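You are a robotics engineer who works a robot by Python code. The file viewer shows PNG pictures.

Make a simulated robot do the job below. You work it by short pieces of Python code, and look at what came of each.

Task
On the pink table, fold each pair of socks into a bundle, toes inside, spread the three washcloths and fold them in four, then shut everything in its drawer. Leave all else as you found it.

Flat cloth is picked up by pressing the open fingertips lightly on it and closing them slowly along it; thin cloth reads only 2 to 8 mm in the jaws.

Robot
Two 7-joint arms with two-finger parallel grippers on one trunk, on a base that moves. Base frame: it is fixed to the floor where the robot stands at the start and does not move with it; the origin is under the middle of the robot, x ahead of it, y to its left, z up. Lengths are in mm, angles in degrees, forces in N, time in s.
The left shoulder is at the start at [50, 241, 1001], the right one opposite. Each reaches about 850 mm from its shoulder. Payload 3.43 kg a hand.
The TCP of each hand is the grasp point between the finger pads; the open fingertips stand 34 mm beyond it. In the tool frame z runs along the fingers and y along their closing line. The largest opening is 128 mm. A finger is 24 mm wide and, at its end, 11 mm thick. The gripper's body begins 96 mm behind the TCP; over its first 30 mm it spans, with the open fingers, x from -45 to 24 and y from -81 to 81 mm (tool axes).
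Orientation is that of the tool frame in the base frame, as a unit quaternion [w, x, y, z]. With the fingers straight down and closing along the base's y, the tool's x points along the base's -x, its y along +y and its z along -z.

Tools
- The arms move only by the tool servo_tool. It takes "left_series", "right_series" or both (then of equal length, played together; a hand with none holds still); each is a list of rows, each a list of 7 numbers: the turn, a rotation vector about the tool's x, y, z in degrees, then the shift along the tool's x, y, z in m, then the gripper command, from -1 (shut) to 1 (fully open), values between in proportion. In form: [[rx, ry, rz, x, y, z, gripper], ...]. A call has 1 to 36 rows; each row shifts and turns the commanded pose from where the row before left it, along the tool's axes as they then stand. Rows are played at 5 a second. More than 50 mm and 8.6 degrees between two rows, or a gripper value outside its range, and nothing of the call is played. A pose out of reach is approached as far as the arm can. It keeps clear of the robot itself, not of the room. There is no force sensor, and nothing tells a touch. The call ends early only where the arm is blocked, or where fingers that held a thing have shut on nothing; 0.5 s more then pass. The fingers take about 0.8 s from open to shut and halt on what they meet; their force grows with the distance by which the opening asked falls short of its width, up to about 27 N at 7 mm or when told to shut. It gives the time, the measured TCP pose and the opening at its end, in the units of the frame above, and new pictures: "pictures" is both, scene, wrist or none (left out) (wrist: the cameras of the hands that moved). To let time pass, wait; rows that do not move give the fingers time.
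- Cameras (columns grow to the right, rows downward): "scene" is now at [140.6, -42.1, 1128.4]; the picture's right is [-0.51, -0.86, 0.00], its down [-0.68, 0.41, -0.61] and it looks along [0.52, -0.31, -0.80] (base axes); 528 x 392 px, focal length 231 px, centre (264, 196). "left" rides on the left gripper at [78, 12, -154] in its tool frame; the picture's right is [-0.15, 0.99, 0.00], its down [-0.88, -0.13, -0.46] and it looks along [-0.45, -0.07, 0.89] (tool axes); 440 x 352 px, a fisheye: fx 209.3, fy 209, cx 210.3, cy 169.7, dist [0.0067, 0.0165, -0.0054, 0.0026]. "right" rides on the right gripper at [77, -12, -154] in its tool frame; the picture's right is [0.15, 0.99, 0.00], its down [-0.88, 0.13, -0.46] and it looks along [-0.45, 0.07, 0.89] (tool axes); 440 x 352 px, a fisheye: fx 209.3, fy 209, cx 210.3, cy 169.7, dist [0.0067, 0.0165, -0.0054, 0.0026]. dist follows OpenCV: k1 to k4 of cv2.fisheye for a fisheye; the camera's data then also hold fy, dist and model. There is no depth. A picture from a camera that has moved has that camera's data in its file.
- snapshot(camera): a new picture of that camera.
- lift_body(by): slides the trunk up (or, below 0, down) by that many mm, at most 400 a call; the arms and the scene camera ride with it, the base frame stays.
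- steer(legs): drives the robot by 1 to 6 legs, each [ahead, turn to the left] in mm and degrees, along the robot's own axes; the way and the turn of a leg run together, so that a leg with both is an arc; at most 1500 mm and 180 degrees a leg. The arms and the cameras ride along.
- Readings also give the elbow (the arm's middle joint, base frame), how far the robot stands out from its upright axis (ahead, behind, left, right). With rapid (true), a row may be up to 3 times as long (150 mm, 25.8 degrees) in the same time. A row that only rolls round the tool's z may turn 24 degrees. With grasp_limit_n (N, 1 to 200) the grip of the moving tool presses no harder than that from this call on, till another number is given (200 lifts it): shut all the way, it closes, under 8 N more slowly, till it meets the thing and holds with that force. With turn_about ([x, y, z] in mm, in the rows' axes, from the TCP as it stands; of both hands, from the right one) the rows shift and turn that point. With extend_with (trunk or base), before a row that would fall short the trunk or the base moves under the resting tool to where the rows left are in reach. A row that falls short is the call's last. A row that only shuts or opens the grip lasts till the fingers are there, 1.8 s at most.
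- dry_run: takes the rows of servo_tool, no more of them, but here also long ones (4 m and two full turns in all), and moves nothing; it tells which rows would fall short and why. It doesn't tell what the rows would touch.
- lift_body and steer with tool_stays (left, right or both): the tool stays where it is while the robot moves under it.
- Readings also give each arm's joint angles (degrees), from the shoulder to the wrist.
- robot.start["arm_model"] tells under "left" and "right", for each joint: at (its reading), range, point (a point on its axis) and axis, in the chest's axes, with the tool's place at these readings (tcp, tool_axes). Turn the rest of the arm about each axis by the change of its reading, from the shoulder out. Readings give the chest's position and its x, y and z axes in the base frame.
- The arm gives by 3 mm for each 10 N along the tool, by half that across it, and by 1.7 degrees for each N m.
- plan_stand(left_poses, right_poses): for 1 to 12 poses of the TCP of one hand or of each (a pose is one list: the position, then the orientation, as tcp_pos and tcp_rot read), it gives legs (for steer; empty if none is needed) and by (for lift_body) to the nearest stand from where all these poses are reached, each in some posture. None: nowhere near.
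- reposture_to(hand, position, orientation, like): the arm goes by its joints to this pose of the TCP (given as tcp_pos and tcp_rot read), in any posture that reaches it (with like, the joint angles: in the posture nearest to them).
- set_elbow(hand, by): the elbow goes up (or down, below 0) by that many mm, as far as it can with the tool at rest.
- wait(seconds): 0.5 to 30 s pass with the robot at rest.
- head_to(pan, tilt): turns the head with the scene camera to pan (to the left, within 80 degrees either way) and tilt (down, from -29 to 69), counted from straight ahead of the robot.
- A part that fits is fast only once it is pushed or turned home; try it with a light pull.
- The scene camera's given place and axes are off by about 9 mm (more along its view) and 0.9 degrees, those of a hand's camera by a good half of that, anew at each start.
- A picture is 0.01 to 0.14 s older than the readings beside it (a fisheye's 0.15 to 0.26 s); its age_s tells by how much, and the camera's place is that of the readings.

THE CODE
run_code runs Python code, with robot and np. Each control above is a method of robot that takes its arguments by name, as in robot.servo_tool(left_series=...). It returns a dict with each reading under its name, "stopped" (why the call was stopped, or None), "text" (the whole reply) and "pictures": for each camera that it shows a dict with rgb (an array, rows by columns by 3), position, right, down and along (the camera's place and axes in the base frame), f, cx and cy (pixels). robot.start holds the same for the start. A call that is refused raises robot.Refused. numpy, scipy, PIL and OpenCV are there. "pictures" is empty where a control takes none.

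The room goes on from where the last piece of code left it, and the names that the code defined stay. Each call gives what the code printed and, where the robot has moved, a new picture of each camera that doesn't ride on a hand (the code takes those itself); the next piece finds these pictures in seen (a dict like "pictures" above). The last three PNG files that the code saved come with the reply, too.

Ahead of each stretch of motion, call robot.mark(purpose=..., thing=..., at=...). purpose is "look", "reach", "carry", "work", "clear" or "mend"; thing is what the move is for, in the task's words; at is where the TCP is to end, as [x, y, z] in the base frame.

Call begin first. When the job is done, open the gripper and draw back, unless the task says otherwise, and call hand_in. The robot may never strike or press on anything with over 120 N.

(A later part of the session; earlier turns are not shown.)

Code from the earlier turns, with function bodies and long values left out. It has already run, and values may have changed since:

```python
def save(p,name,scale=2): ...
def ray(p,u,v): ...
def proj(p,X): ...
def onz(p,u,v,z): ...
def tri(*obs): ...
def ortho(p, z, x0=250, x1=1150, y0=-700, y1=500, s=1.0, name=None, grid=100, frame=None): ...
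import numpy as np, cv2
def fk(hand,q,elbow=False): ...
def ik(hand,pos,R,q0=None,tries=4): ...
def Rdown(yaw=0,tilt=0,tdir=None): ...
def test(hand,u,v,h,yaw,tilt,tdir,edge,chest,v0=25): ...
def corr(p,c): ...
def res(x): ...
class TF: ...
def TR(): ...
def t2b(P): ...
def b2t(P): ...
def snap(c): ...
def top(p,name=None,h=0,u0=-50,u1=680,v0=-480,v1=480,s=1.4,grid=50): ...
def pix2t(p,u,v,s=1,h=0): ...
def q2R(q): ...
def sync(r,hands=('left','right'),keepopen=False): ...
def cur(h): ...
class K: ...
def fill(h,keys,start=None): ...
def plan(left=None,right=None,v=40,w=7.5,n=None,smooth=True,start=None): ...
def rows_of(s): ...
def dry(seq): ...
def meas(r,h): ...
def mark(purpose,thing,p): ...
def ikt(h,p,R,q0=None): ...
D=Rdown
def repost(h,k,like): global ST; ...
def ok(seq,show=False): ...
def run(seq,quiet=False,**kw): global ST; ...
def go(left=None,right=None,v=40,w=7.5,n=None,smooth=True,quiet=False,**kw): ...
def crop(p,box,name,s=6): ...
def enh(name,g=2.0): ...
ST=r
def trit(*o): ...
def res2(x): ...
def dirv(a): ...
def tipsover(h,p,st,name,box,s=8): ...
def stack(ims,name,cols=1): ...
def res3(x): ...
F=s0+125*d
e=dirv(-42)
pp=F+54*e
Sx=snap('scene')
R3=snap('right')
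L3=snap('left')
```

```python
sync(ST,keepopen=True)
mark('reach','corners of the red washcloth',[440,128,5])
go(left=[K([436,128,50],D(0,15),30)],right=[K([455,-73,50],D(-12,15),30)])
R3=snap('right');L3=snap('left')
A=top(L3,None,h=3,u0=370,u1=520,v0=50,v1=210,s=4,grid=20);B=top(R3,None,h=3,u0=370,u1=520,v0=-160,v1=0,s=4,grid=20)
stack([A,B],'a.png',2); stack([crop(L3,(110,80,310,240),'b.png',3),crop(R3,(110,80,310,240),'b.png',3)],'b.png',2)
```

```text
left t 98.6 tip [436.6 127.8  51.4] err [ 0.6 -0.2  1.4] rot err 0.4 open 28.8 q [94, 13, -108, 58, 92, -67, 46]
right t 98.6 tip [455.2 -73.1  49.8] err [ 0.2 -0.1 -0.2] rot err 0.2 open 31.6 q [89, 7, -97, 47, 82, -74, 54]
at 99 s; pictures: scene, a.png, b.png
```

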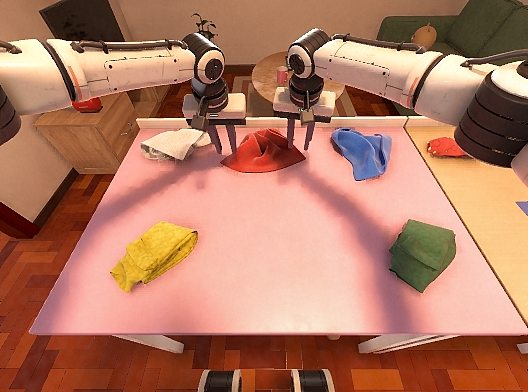

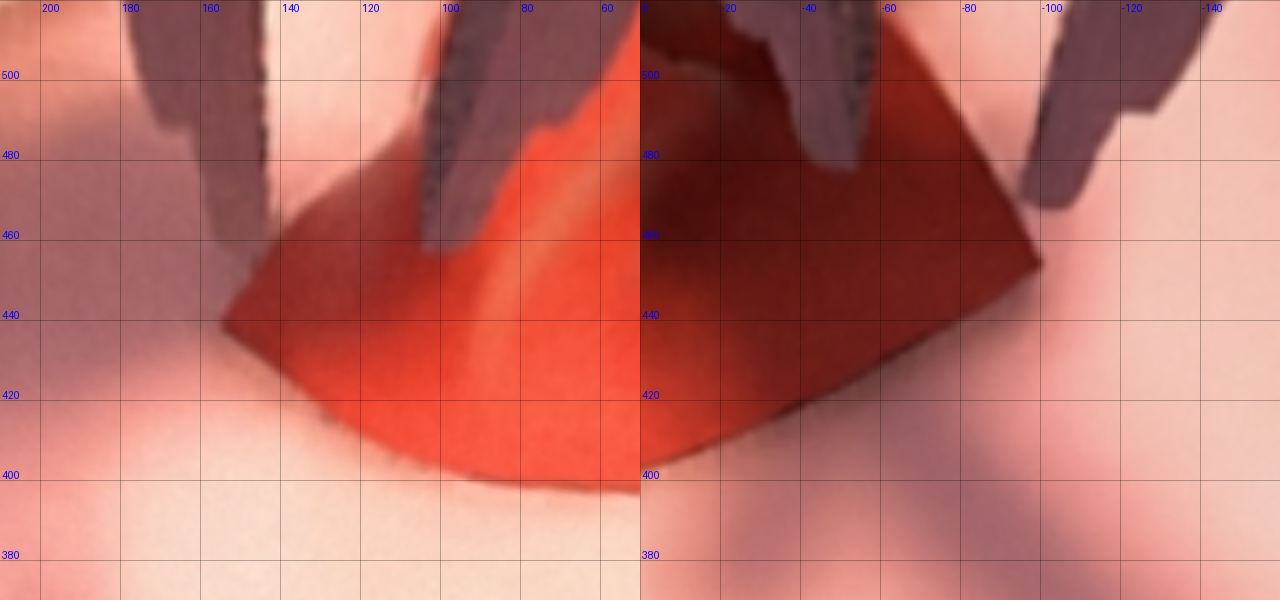

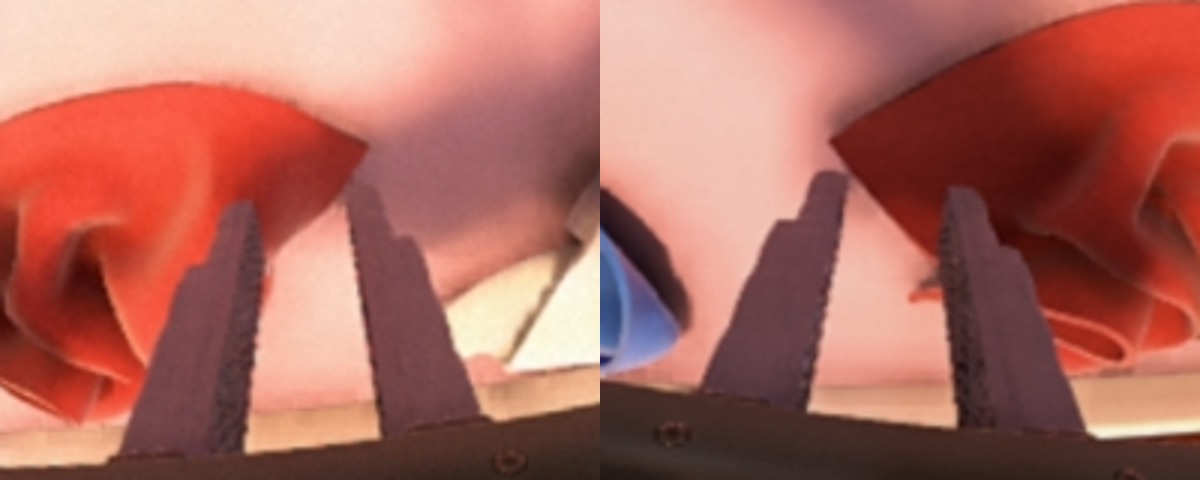

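```python
cl=np.array([439,155.]); cr=np.array([454,-100.]); dl=dirv(-86); dr=dirv(80); off=np.array([6,0.])
go(left=[K([*(cl+29*dl+off),18],D(4,13),30),K([*(cl+29*dl+off),3.3])],right=[K([*(cr+29*dr+off),18],D(-10,13),30),K([*(cr+29*dr+off),3.3])],n=[2,2])
go(left=[K([*(cl+39*dl+off),3.3],o=0),K([*(cl+39*dl+off),3.5],o=0)],right=[K([*(cr+39*dr+off),3.3],o=0),K([*(cr+39*dr+off),3.5],o=0)],n=[6,2],smooth=False)
def wrists(name='b.png',box=(130,90,290,210),s=4):
    global L3,R3
    R3=snap('right');L3=snap('left'); stack([crop(L3,box,name,s),crop(R3,box,name,s)],name,2)
wrists()
```

```text
left t 100.0 tip [447.5 125.7   7.1] err [ 0.5 -0.3  3.8] rot err 0.5 open 28.8 q [88, 7, -107, 46, 92, -66, 44]
right t 100.0 tip [465.5 -71.2   7.2] err [0.5 0.3 3.9] rot err 0.3 open 28.8 q [83, 0, -96, 30, 82, -72, 43]
left t 101.7 tip [448.3 116.5   7.1] err [0.6 0.4 3.6] rot err 0.4 open 5.6 q [88, 5, -107, 44, 92, -67, 44]
right t 101.7 tip [467.7 -63.    7.3] err [ 0.9 -1.4  3.8] rot err 0.5 open 0.0 q [83, -3, -96, 27, 82, -72, 42]
at 102 s; pictures: scene, b.png
```

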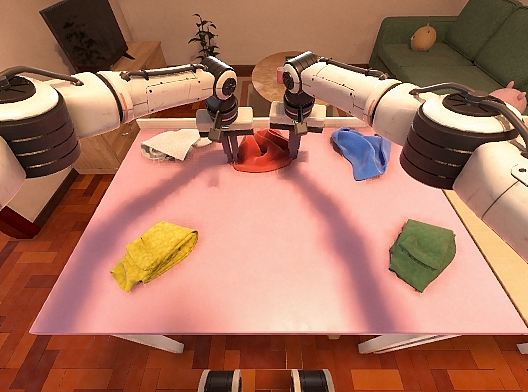

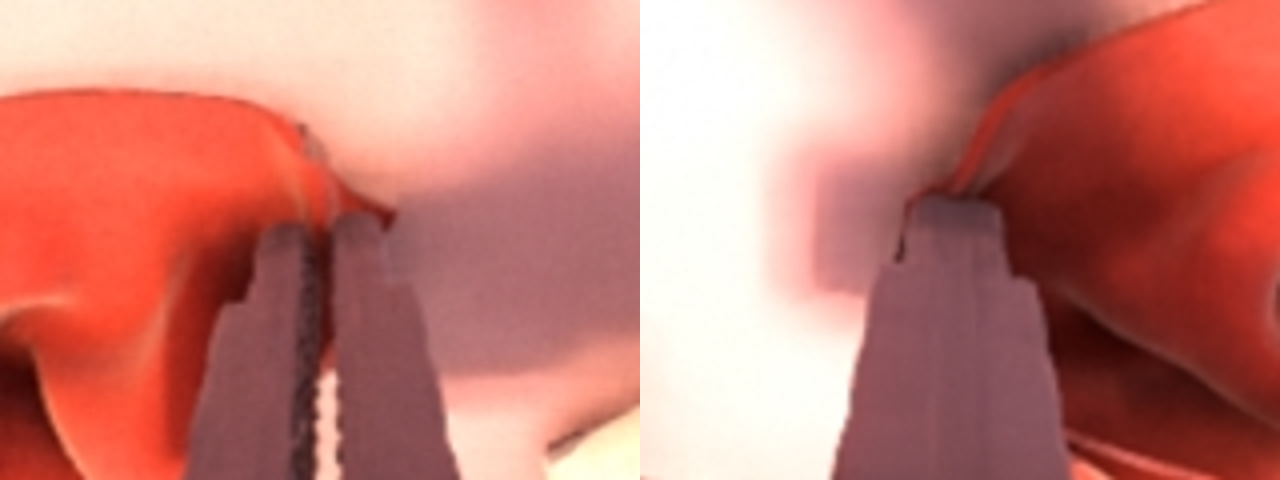

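```python
mark('mend','right corner of the red washcloth',[*(cr+29*dr),35])
go(left=[K([*(cl+39*dl+off),6]),K([*(cl+39*dl+off),6])],right=[K([*(cr+27*dr+off),4.5],o=34),K([*(cr+27*dr+off),38],o=38)],n=[4,2],smooth=False)
R3=snap('right');B=top(R3,None,h=4,u0=370,u1=520,v0=-160,v1=0,s=4,grid=20)
stack([crop(R3,(130,80,290,230),'b.png',4),B],'b.png',2)
```

```text
left t 103.3 tip [448.2 115.6   7.4] err [ 0.4 -0.5  1.4] rot err 0.4 open 5.6 q [88, 5, -107, 44, 92, -67, 44]
right t 103.3 tip [464.7 -73.1  37.6] err [ 0.   0.3 -0.4] rot err 0.3 open 38.1 q [86, 2, -94, 35, 82, -75, 44]
at 103 s; pictures: scene, b.png
```

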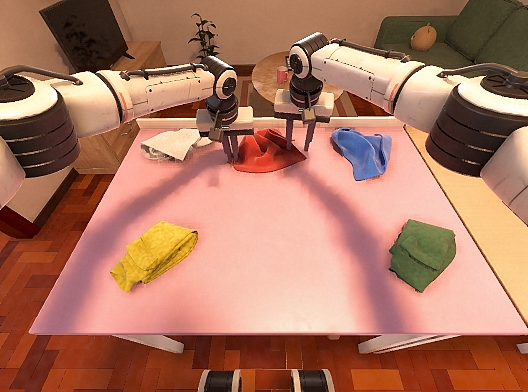

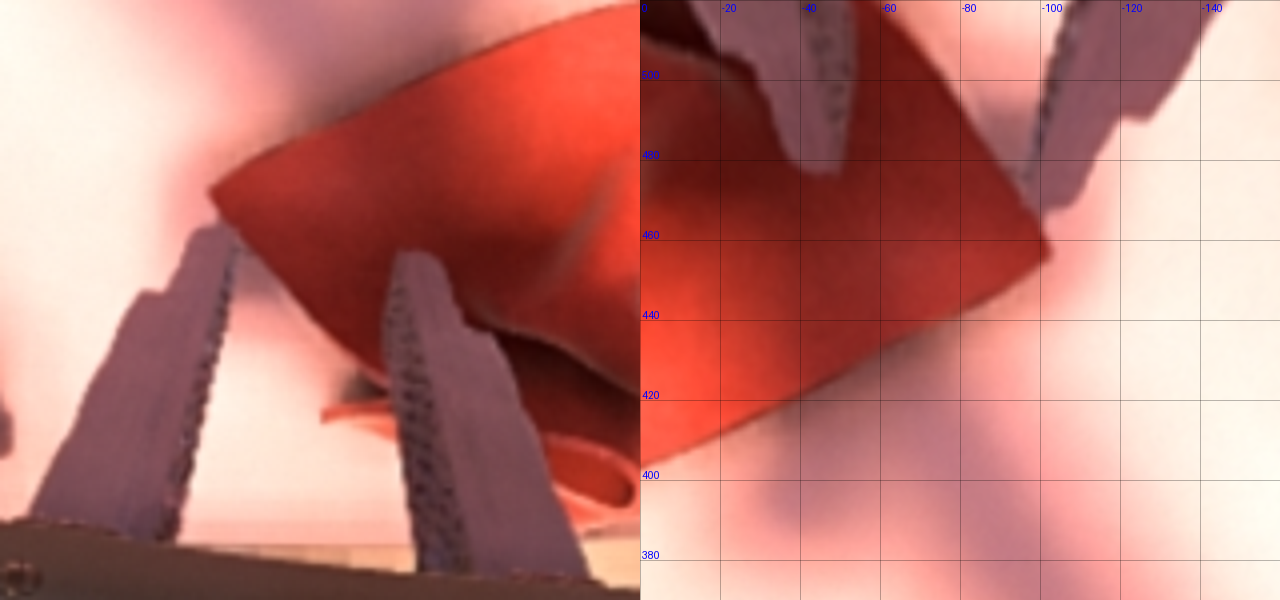

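```python
cr=np.array([457,-102.]); dr=dirv(81); off2=np.array([2,0.])
go(right=[K([*(cr+36*dr+off2),18],D(-9,13),41),K([*(cr+36*dr+off2),4.8])],n=[2,2],quiet=True)
go(right=[K([*(cr+46*dr+off2),4.8],o=0),K([*(cr+46*dr+off2),5.3],o=0)],n=[8,2],smooth=False)
wrists()
```

```text
right t 106.6 tip [466.6 -57.7   7.5] err [ 0.4 -1.1  2.2] rot err 0.4 open 0.0 q [83, -3, -94, 27, 80, -72, 42]
at 107 s; pictures: scene, b.png
```

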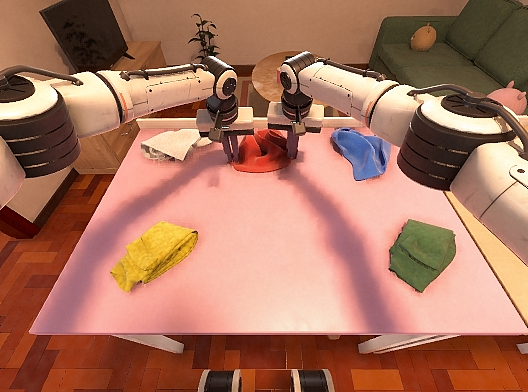

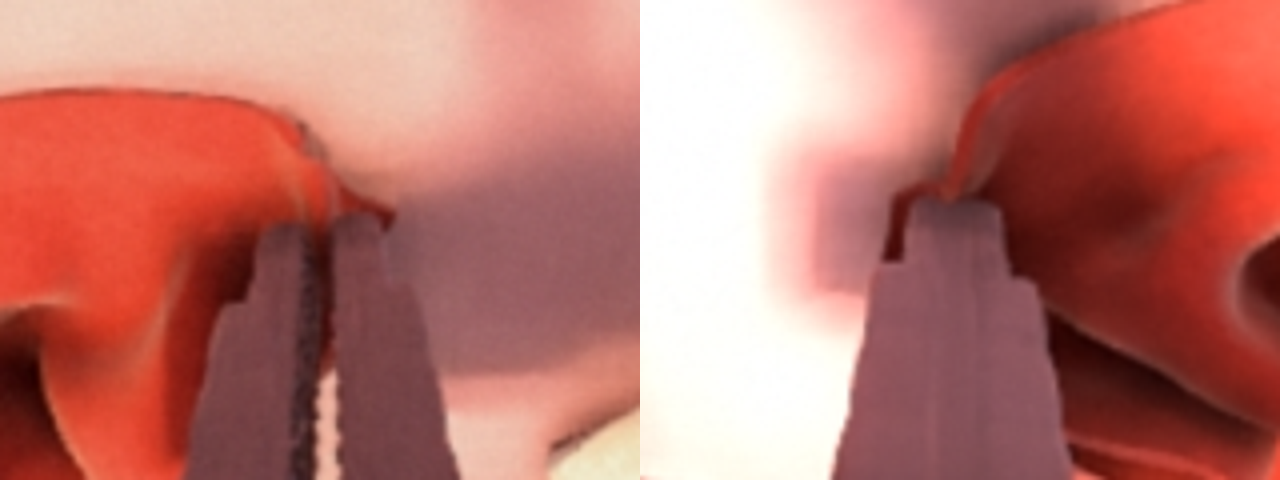

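```python
mark('work','spread the red washcloth',[430,-70,50])
go(left=[K([435,122,45])],right=[K([450,-66,45])],n=3)
wrists();crop(snap('scene'),(190,100,340,200),'a.png',7)
```

```text
left t 107.7 tip [434.8 121.3  46.3] err [-0.2 -0.7  1.3] rot err 0.4 open 5.6 q [93, 10, -107, 54, 93, -69, 48]
right t 107.7 tip [450.5 -66.5  44.7] err [ 0.5 -0.5 -0.3] rot err 0.4 open 0.0 q [88, 6, -96, 44, 83, -75, 50]
at 108 s; pictures: scene, b.png, a.png
```

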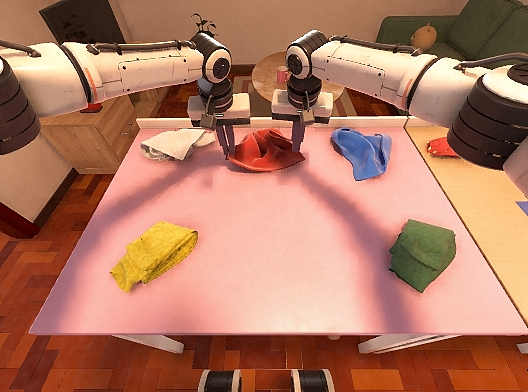

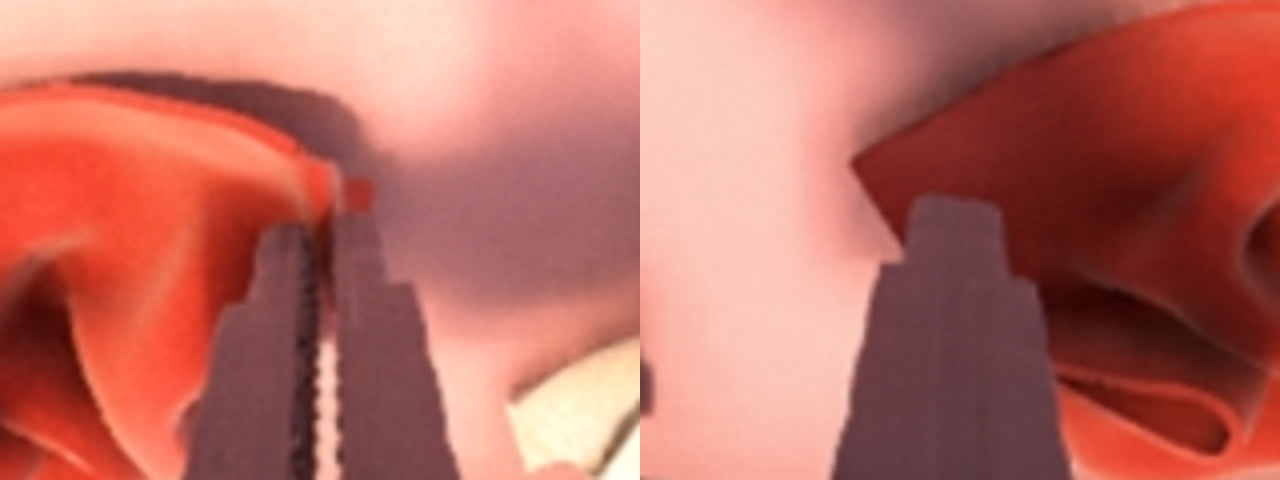

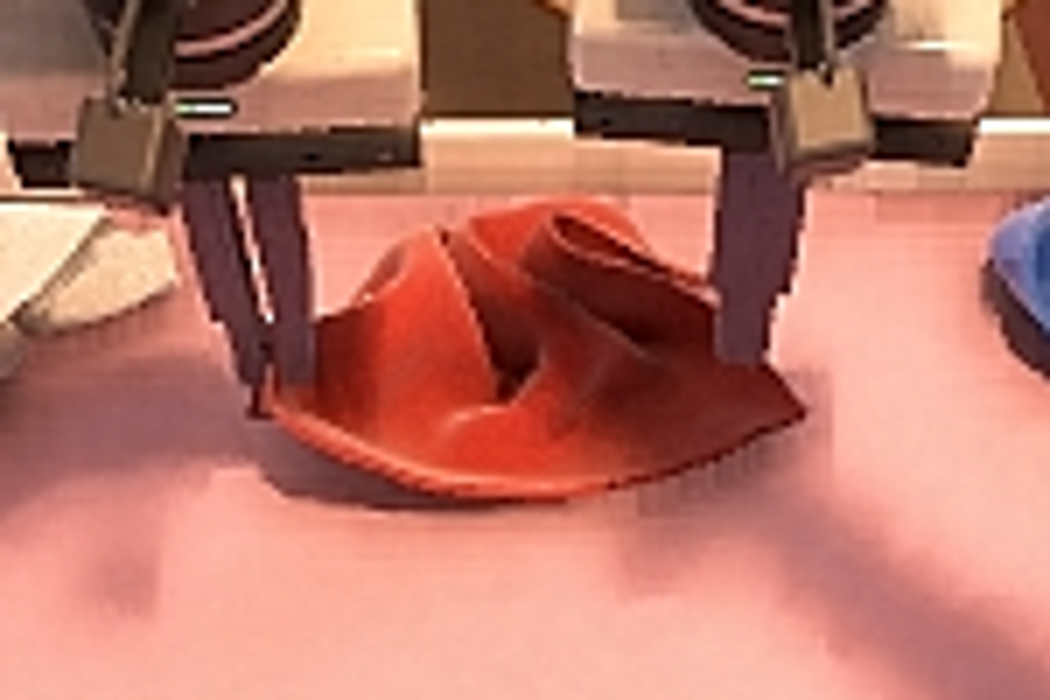

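```python
Sx=snap('scene')
print(trit((R3,183.3,130),(Sx,190+805/7,100+410/7)))
print([pix2t(R3,u,v,1,4) for u,v in [(183.3,130),(130+(1050-640)/4,90+55/4),(130+(900-640)/4,90+245/4)]])
top(R3,'a.png',h=4,u0=370,u1=540,v0=-160,v1=30,s=4,grid=20)
```

```text
(array([450., -96.,   2.]), [0.8, 0.8])
[array([449.6, -96.5,   4. ]), array([416.8, -41.1,   4. ]), array([479.8, -84.5,   4. ])]
at 108 s; pictures: a.png
```

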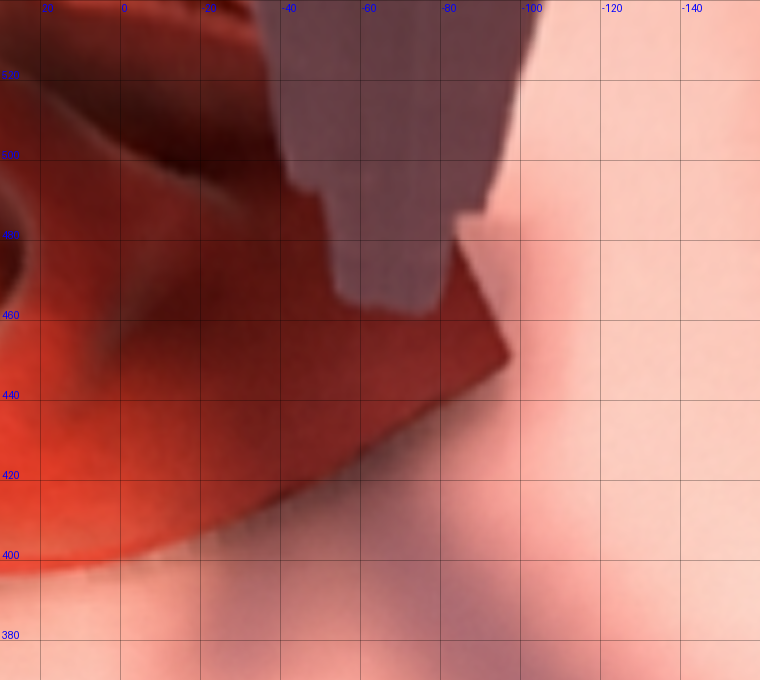

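```python
cr=np.array([451,-97.5]); e1=dirv(118); e2=dirv(28); c=cr+32*e1+19*e2
mark('mend','right corner of the red washcloth',[*c,5])
go(right=[K([*c,25],D(28,13),41),K([*c,4.8])],n=[5,2],quiet=True)
go(right=[K([*(c+3*e1),4.8],o=0),K([*(c+3*e1),5.3],o=0)],n=[8,2],smooth=False)
wrists()
```

```text
right t 118.4 tip [452.7 -58.3   7.5] err [ 1.4 -0.6  2.2] rot err 0.6 open 6.2 q [83, 7, -94, 41, 87, -69, 6]
at 118 s; pictures: scene, b.png
```

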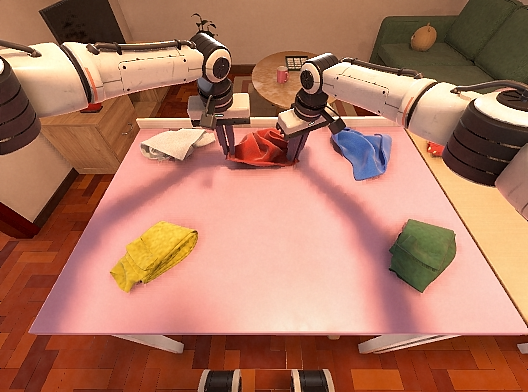

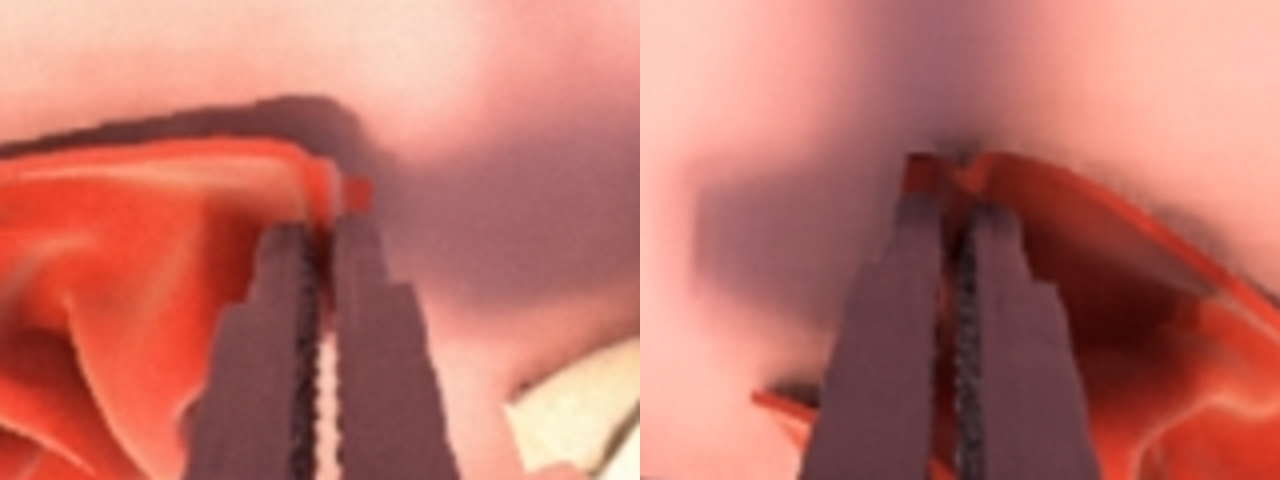

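```python
mark('work','spread the red washcloth',[390,30,300])
go(left=[K([425,124,70],D(0,15)),K([395,126,300],D(0,35))],right=[K([432,-60,65],D(12,15)),K([395,-62,300],D(0,35))],v=[25,40])
wrists(box=(80,60,340,260),s=3);save(snap('scene'),'a.png',2)
```

```text
left t 120.9 tip [394.1 126.1 301. ] err [-0.9  0.1  1. ] rot err 0.6 open 5.6 q [122, 26, -103, 89, 88, -75, 64]
right t 120.9 tip [395.  -62.2 299.8] err [-0.  -0.2 -0.2] rot err 0.4 open 5.3 q [112, 24, -90, 88, 78, -85, 65]
at 122 s; pictures: scene, b.png, a.png
```

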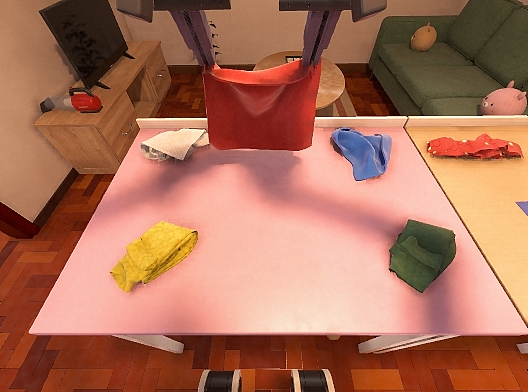

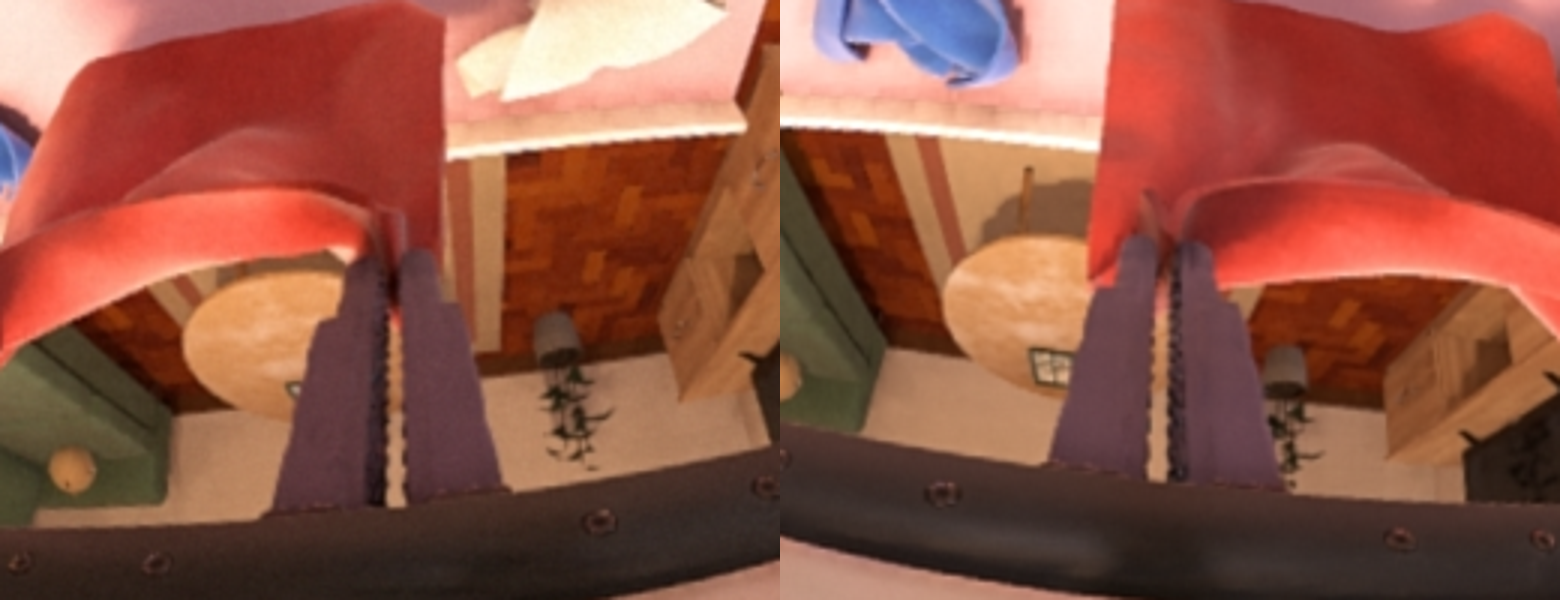

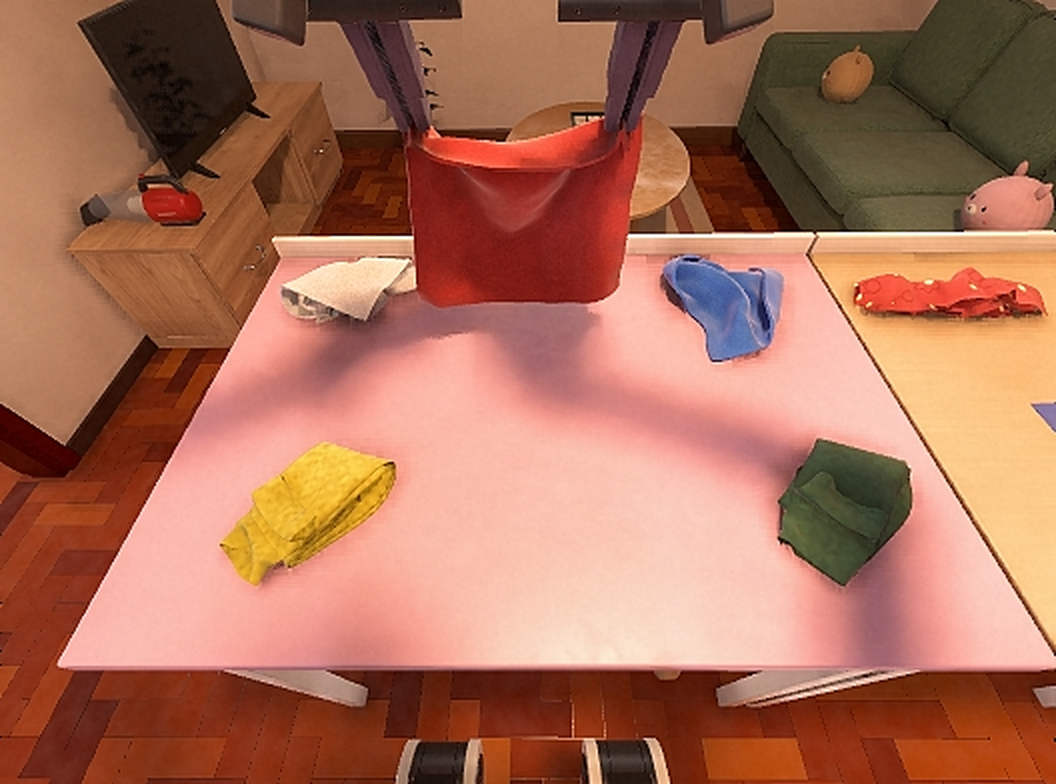

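```python
mark('work','spread the red washcloth',[38,28,10])
go(left=[K([375,127,245],D(0,33)),K([260,127,150],D(0,24)),K([140,127,62],D(0,12)),K([38,127,12],D(0,0))],
   right=[K([375,-70,245],D(0,33)),K([260,-70,150],D(0,24)),K([140,-70,62],D(0,12)),K([38,-70,12],D(0,0))],v=[28,32,32,24])
wrists(box=(60,60,360,260),s=2);save(snap('scene'),'a.png',2)
```

```text
left t 126.2 tip [ 38.3 127.2  11.6] err [ 0.3  0.2 -0.4] rot err 0.5 open 5.6 q [100, 29, -117, 138, 79, -69, 109]
right t 126.2 tip [ 38.1 -71.6  11.1] err [ 0.1 -1.6 -0.9] rot err 0.3 open 5.3 q [87, 30, -104, 137, 76, -82, 108]
at 126 s; pictures: scene, b.png, a.png
```

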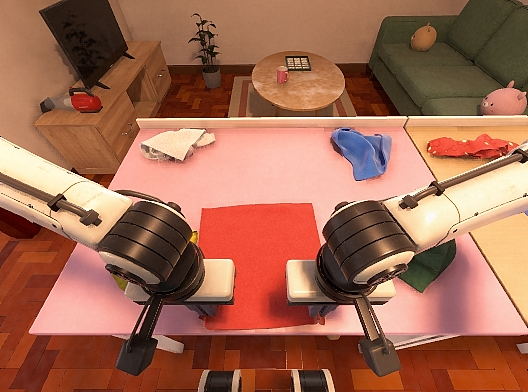

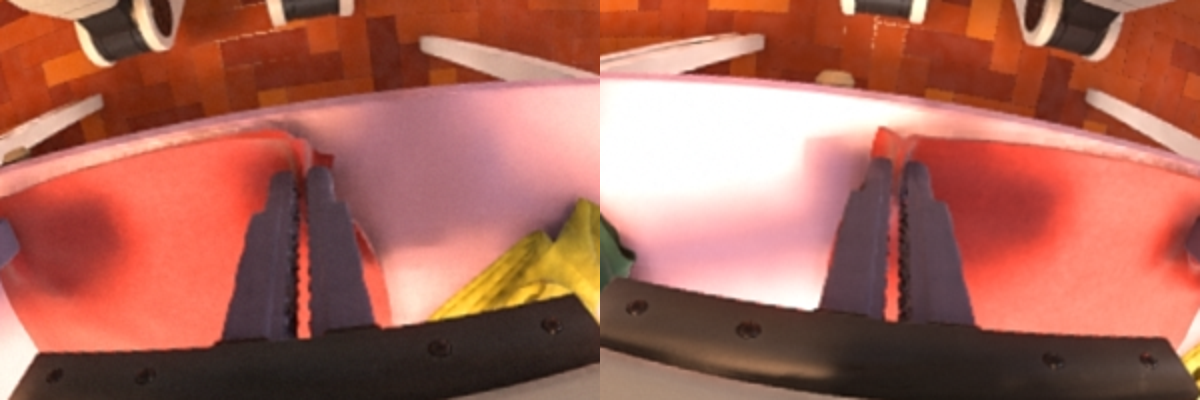

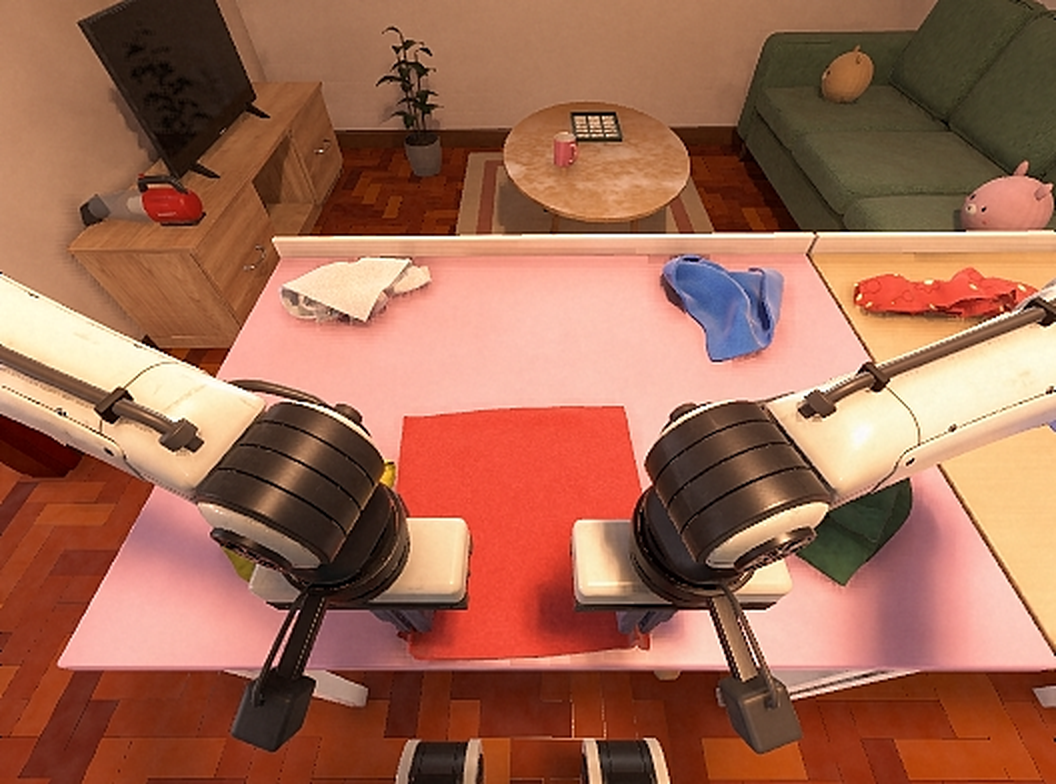

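```python
mark('clear','red washcloth',[60,150,60])
go(left=[K([38,127,7],o=7),K([38,144,7],o=42),K([60,150,55],o=42)],right=[K([38,-70,7],o=7),K([38,-87,7],o=42),K([60,-95,55],o=42)],n=[1,4,2],smooth=False,quiet=True)
mark('reach','far corners of the red washcloth',[275,20,5])
go(left=[K([265,135,55],D(0),41)],right=[K([275,-85,55],D(0),41)])
Sx=snap('scene');wrists(box=(60,20,360,260),s=2);top(Sx,'a.png',h=4,u0=-30,u1=400,v0=-260,v1=260,s=2)
```

```text
left t 129.9 tip [265.3 135.   55.3] err [0.3 0.  0.3] rot err 0.2 open 42.5 q [102, 26, -111, 92, 100, -74, 62]
right t 129.9 tip [274.7 -85.5  54.5] err [-0.3 -0.5 -0.5] rot err 0.5 open 42.2 q [92, 27, -98, 89, 92, -83, 62]
at 130 s; pictures: scene, b.png, a.png
```

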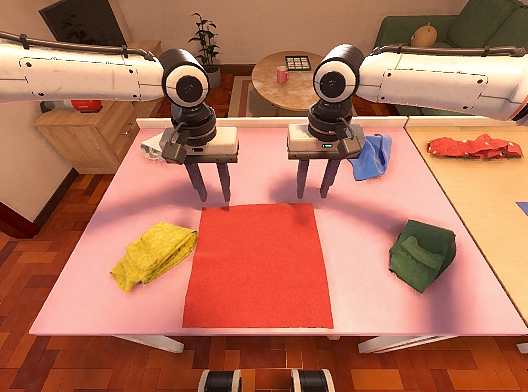

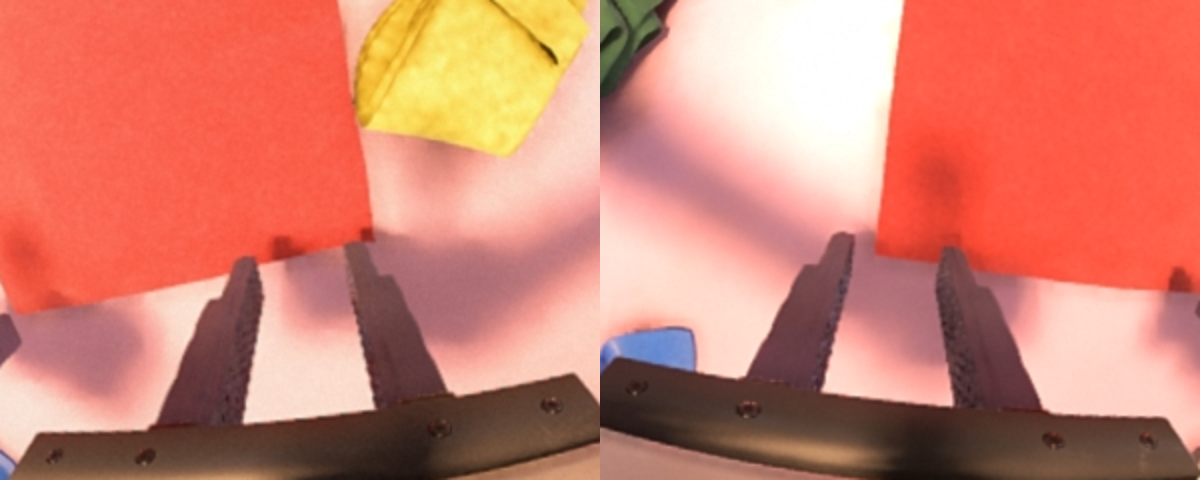

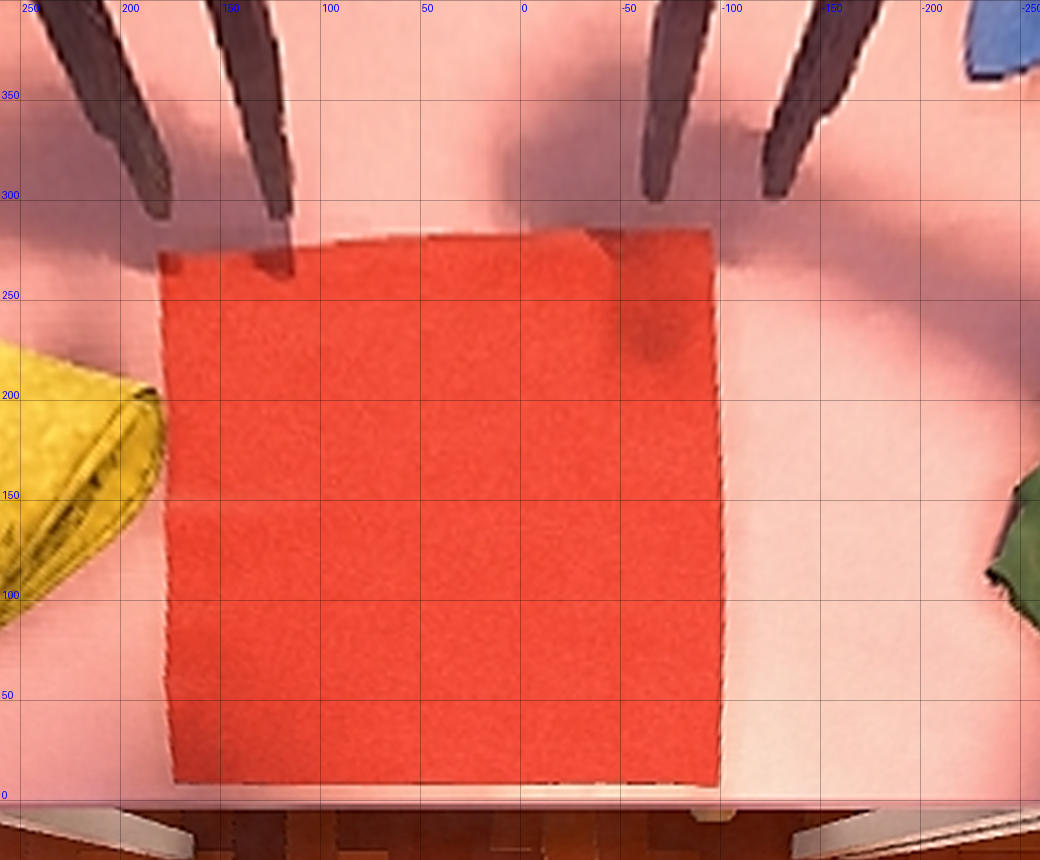

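```python
print(pix2t(L3,60+374/2,20+241/2,1,4),pix2t(R3,60+(875-600)/2,20+254/2,1,4))
FLc=np.array([273.,180]);FRc=np.array([284.,-96.5]);NLc=np.array([9.,173]);NRc=np.array([8.,-99])
a=FLc+[-29,-14]; b=FRc+[-29,14]
go(left=[K([*a,20],D(-88),34),K([*a,2.2])],right=[K([*b,20],D(90),34),K([*b,2.2])],n=[1,2],w=8.5)
go(left=[K([*(a-[13,0]),2.2],o=0),K([*(a-[13,0]),2.6],o=0)],right=[K([*(b-[13,0]),2.2],o=0),K([*(b-[13,0]),2.6],o=0)],n=[7,2],smooth=False)
wrists()
```

```text
[273.4 178.3   4. ] [291.8 -96.5   4. ]
left t 133.0 tip [244.8 166.    4.8] err [0.8 0.  2.6] rot err 0.1 open 33.5 q [95, 32, -111, 98, 92, -71, -24]
right t 133.0 tip [255.  -83.    4.9] err [-0.  -0.5  2.7] rot err 0.2 open 33.2 q [87, 28, -100, 93, 87, -79, -24]
left t 135.1 tip [232.7 165.4   4.9] err [ 1.7 -0.6  2.3] rot err 0.6 open 5.6 q [95, 33, -112, 101, 91, -70, -22]
right t 135.1 tip [243.7 -82.9   5.5] err [ 1.7 -0.4  2.9] rot err 0.7 open 4.3 q [87, 29, -100, 96, 86, -78, -22]
at 135 s; pictures: scene, b.png
```

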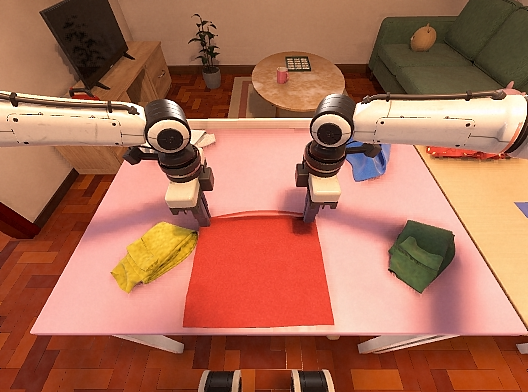

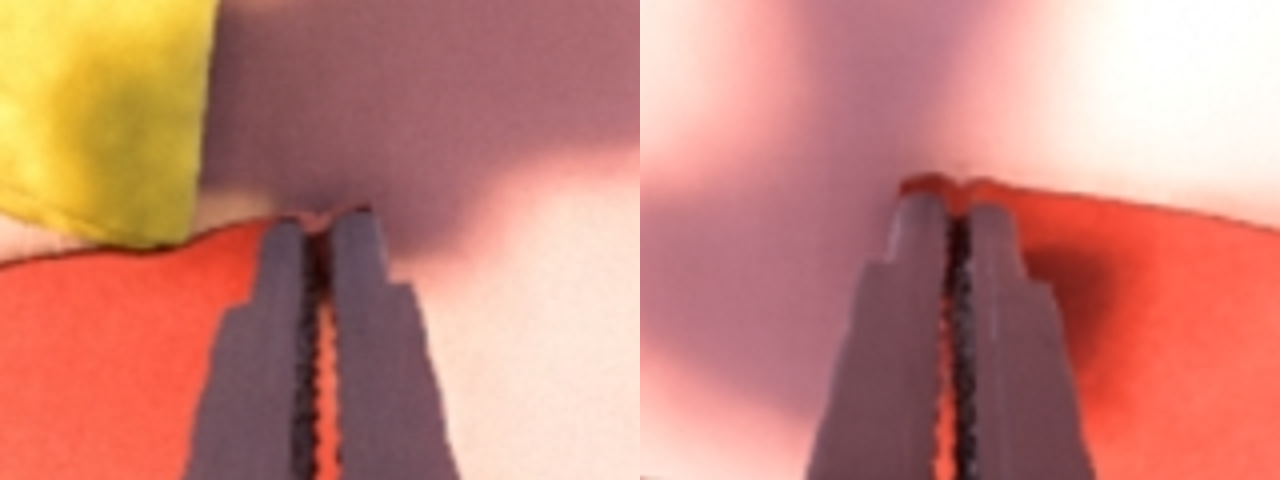

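```python
mark('work','fold the red washcloth in half',[52,38,14])
go(left=[K([215,164,42]),K([170,162,80],D(-89)),K([115,161,78],D(-90)),K([72,160,45]),K([53,160,15])],
   right=[K([225,-82,42]),K([176,-82,82]),K([118,-82,80]),K([73,-83,46]),K([52,-83,15])],v=24)
wrists(box=(100,60,340,240),s=3);save(snap('scene'),'a.png',2)
```

```text
left t 138.3 tip [ 53.5 160.2  14.9] err [ 0.5  0.2 -0.1] rot err 0.2 open 5.6 q [100, 39, -115, 139, 81, -72, 9]
right t 138.3 tip [ 51.6 -84.2  15.8] err [-0.4 -1.2  0.8] rot err 0.5 open 4.3 q [90, 34, -104, 136, 79, -80, 14]
at 138 s; pictures: scene, b.png, a.png
```

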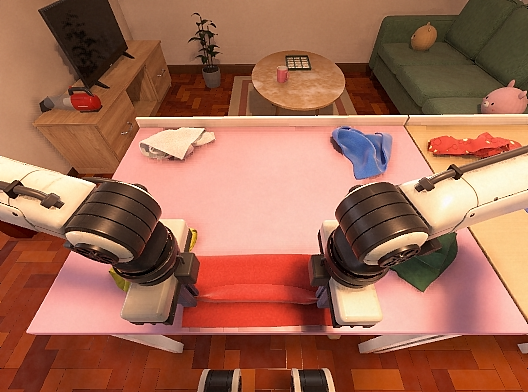

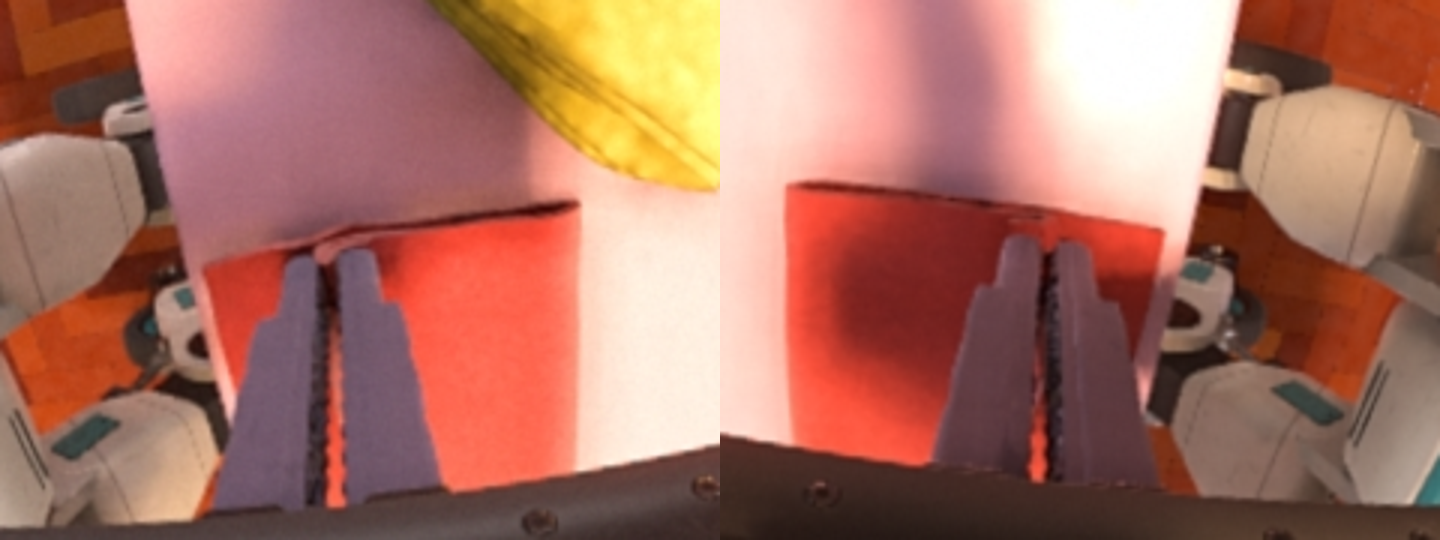

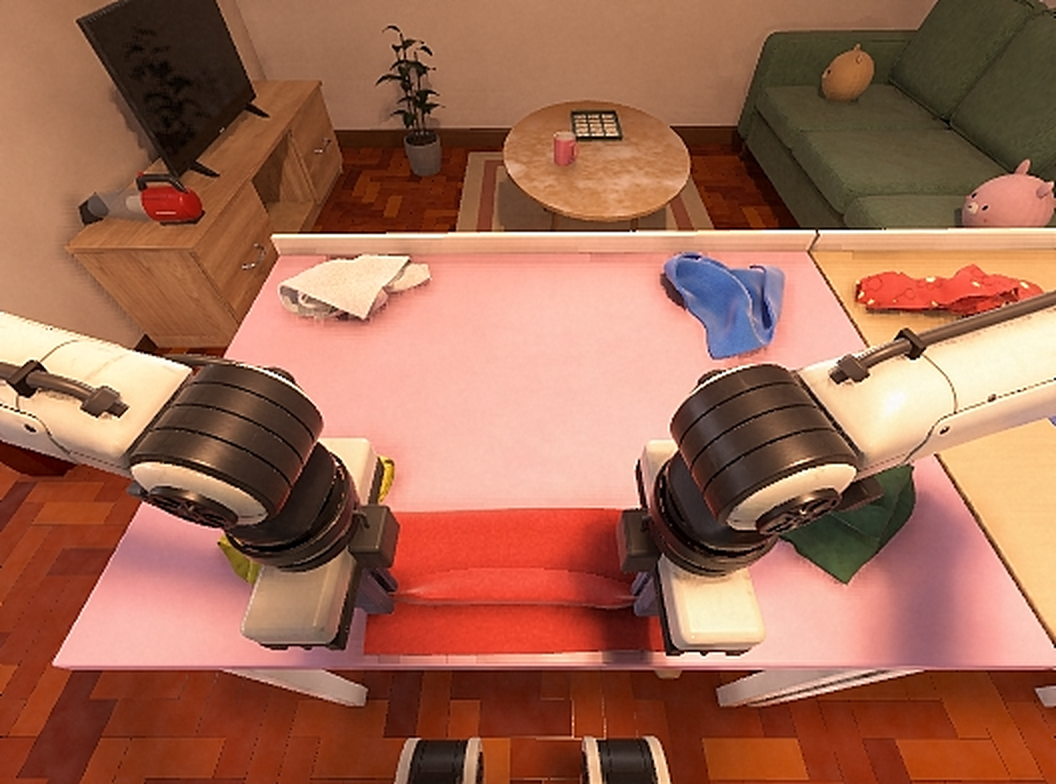

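```python
mark('clear','red washcloth',[5,38,25])
go(left=[K([42,160,19],D(-90,8,180),o=28),K([14,160,21],D(-90,16,180),o=30)],right=[K([41,-83,19],D(90,8,180),o=28),K([13,-83,21],D(90,16,180),o=30)],n=[3,4],smooth=False)
wrists(box=(100,60,340,240),s=3);save(snap('scene'),'a.png',2)
```

```text
left t 140.4 tip [ 14.4 160.   20.8] err [ 0.4 -0.  -0.2] rot err 0.3 open 28.5 q [97, 40, -112, 132, 98, -73, -3]
right t 140.4 tip [ 13.3 -84.2  20.8] err [ 0.3 -1.2 -0.2] rot err 0.4 open 30.7 q [87, 35, -101, 130, 95, -80, 3]
at 140 s; pictures: scene, b.png, a.png
```

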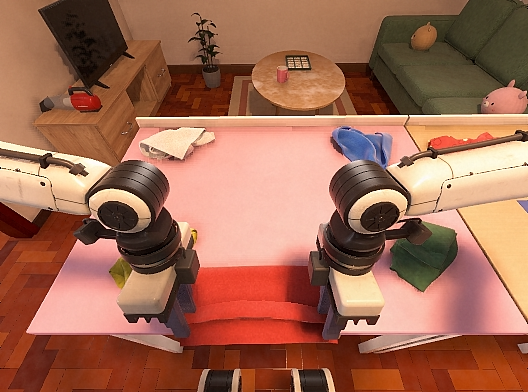

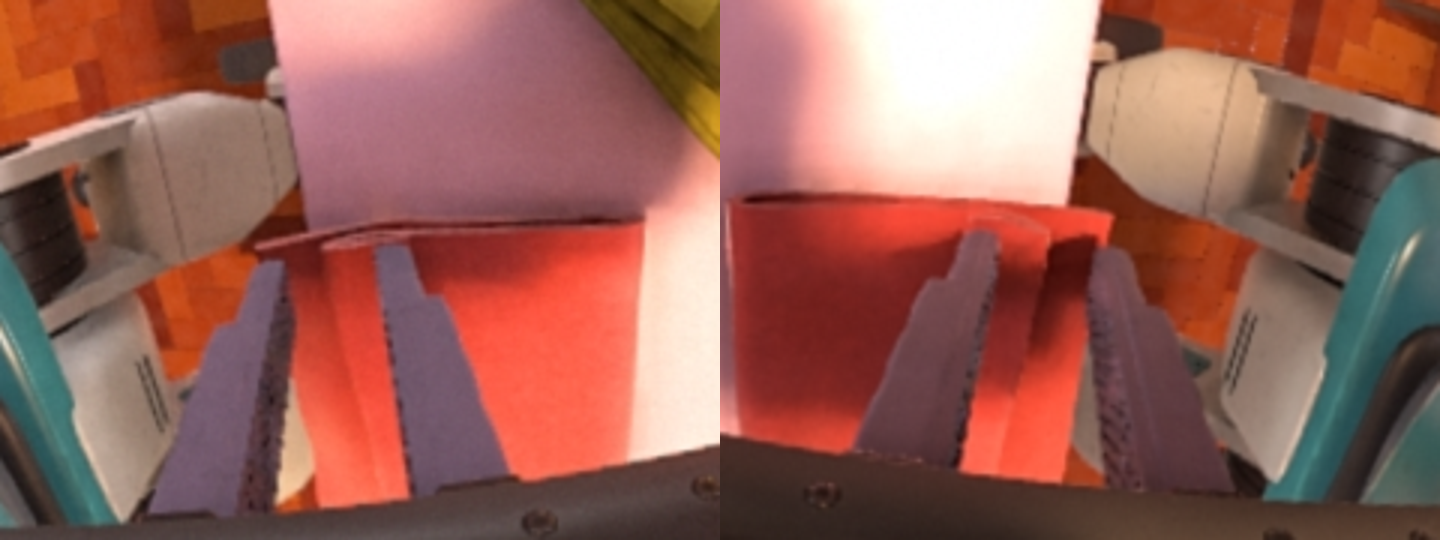

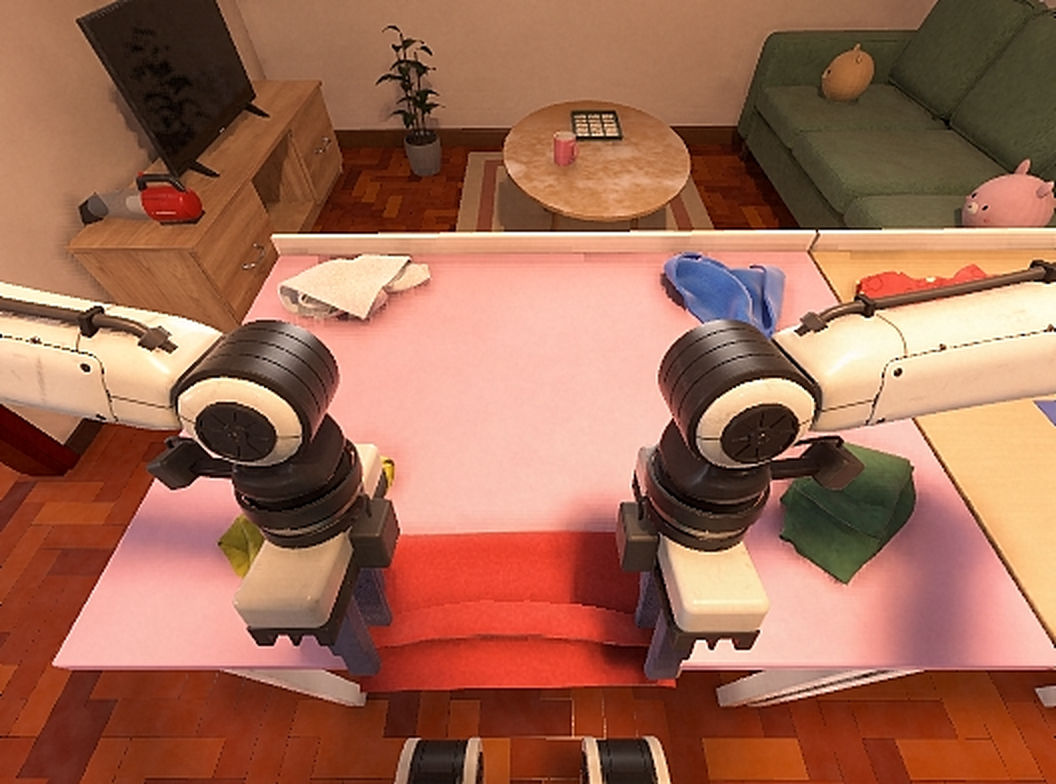

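```python
go(left=[K([22,170,55],D(-90,16,180))],right=[K([22,-93,55],D(90,16,180))],n=3)
wrists(box=(100,60,340,240),s=3);Sx=snap('scene');crop(Sx,(150,240,380,370),'a.png',6);enh('a.png',1.8)
```

```text
left t 141.5 tip [ 21.5 170.2  54.5] err [-0.5  0.2 -0.5] rot err 0.3 open 28.5 q [102, 43, -110, 133, 105, -76, -6]
right t 141.5 tip [ 21.6 -94.7  55. ] err [-0.4 -1.7 -0. ] rot err 0.4 open 30.7 q [90, 38, -97, 131, 102, -84, 1]
at 142 s; pictures: scene, b.png, a.png
```

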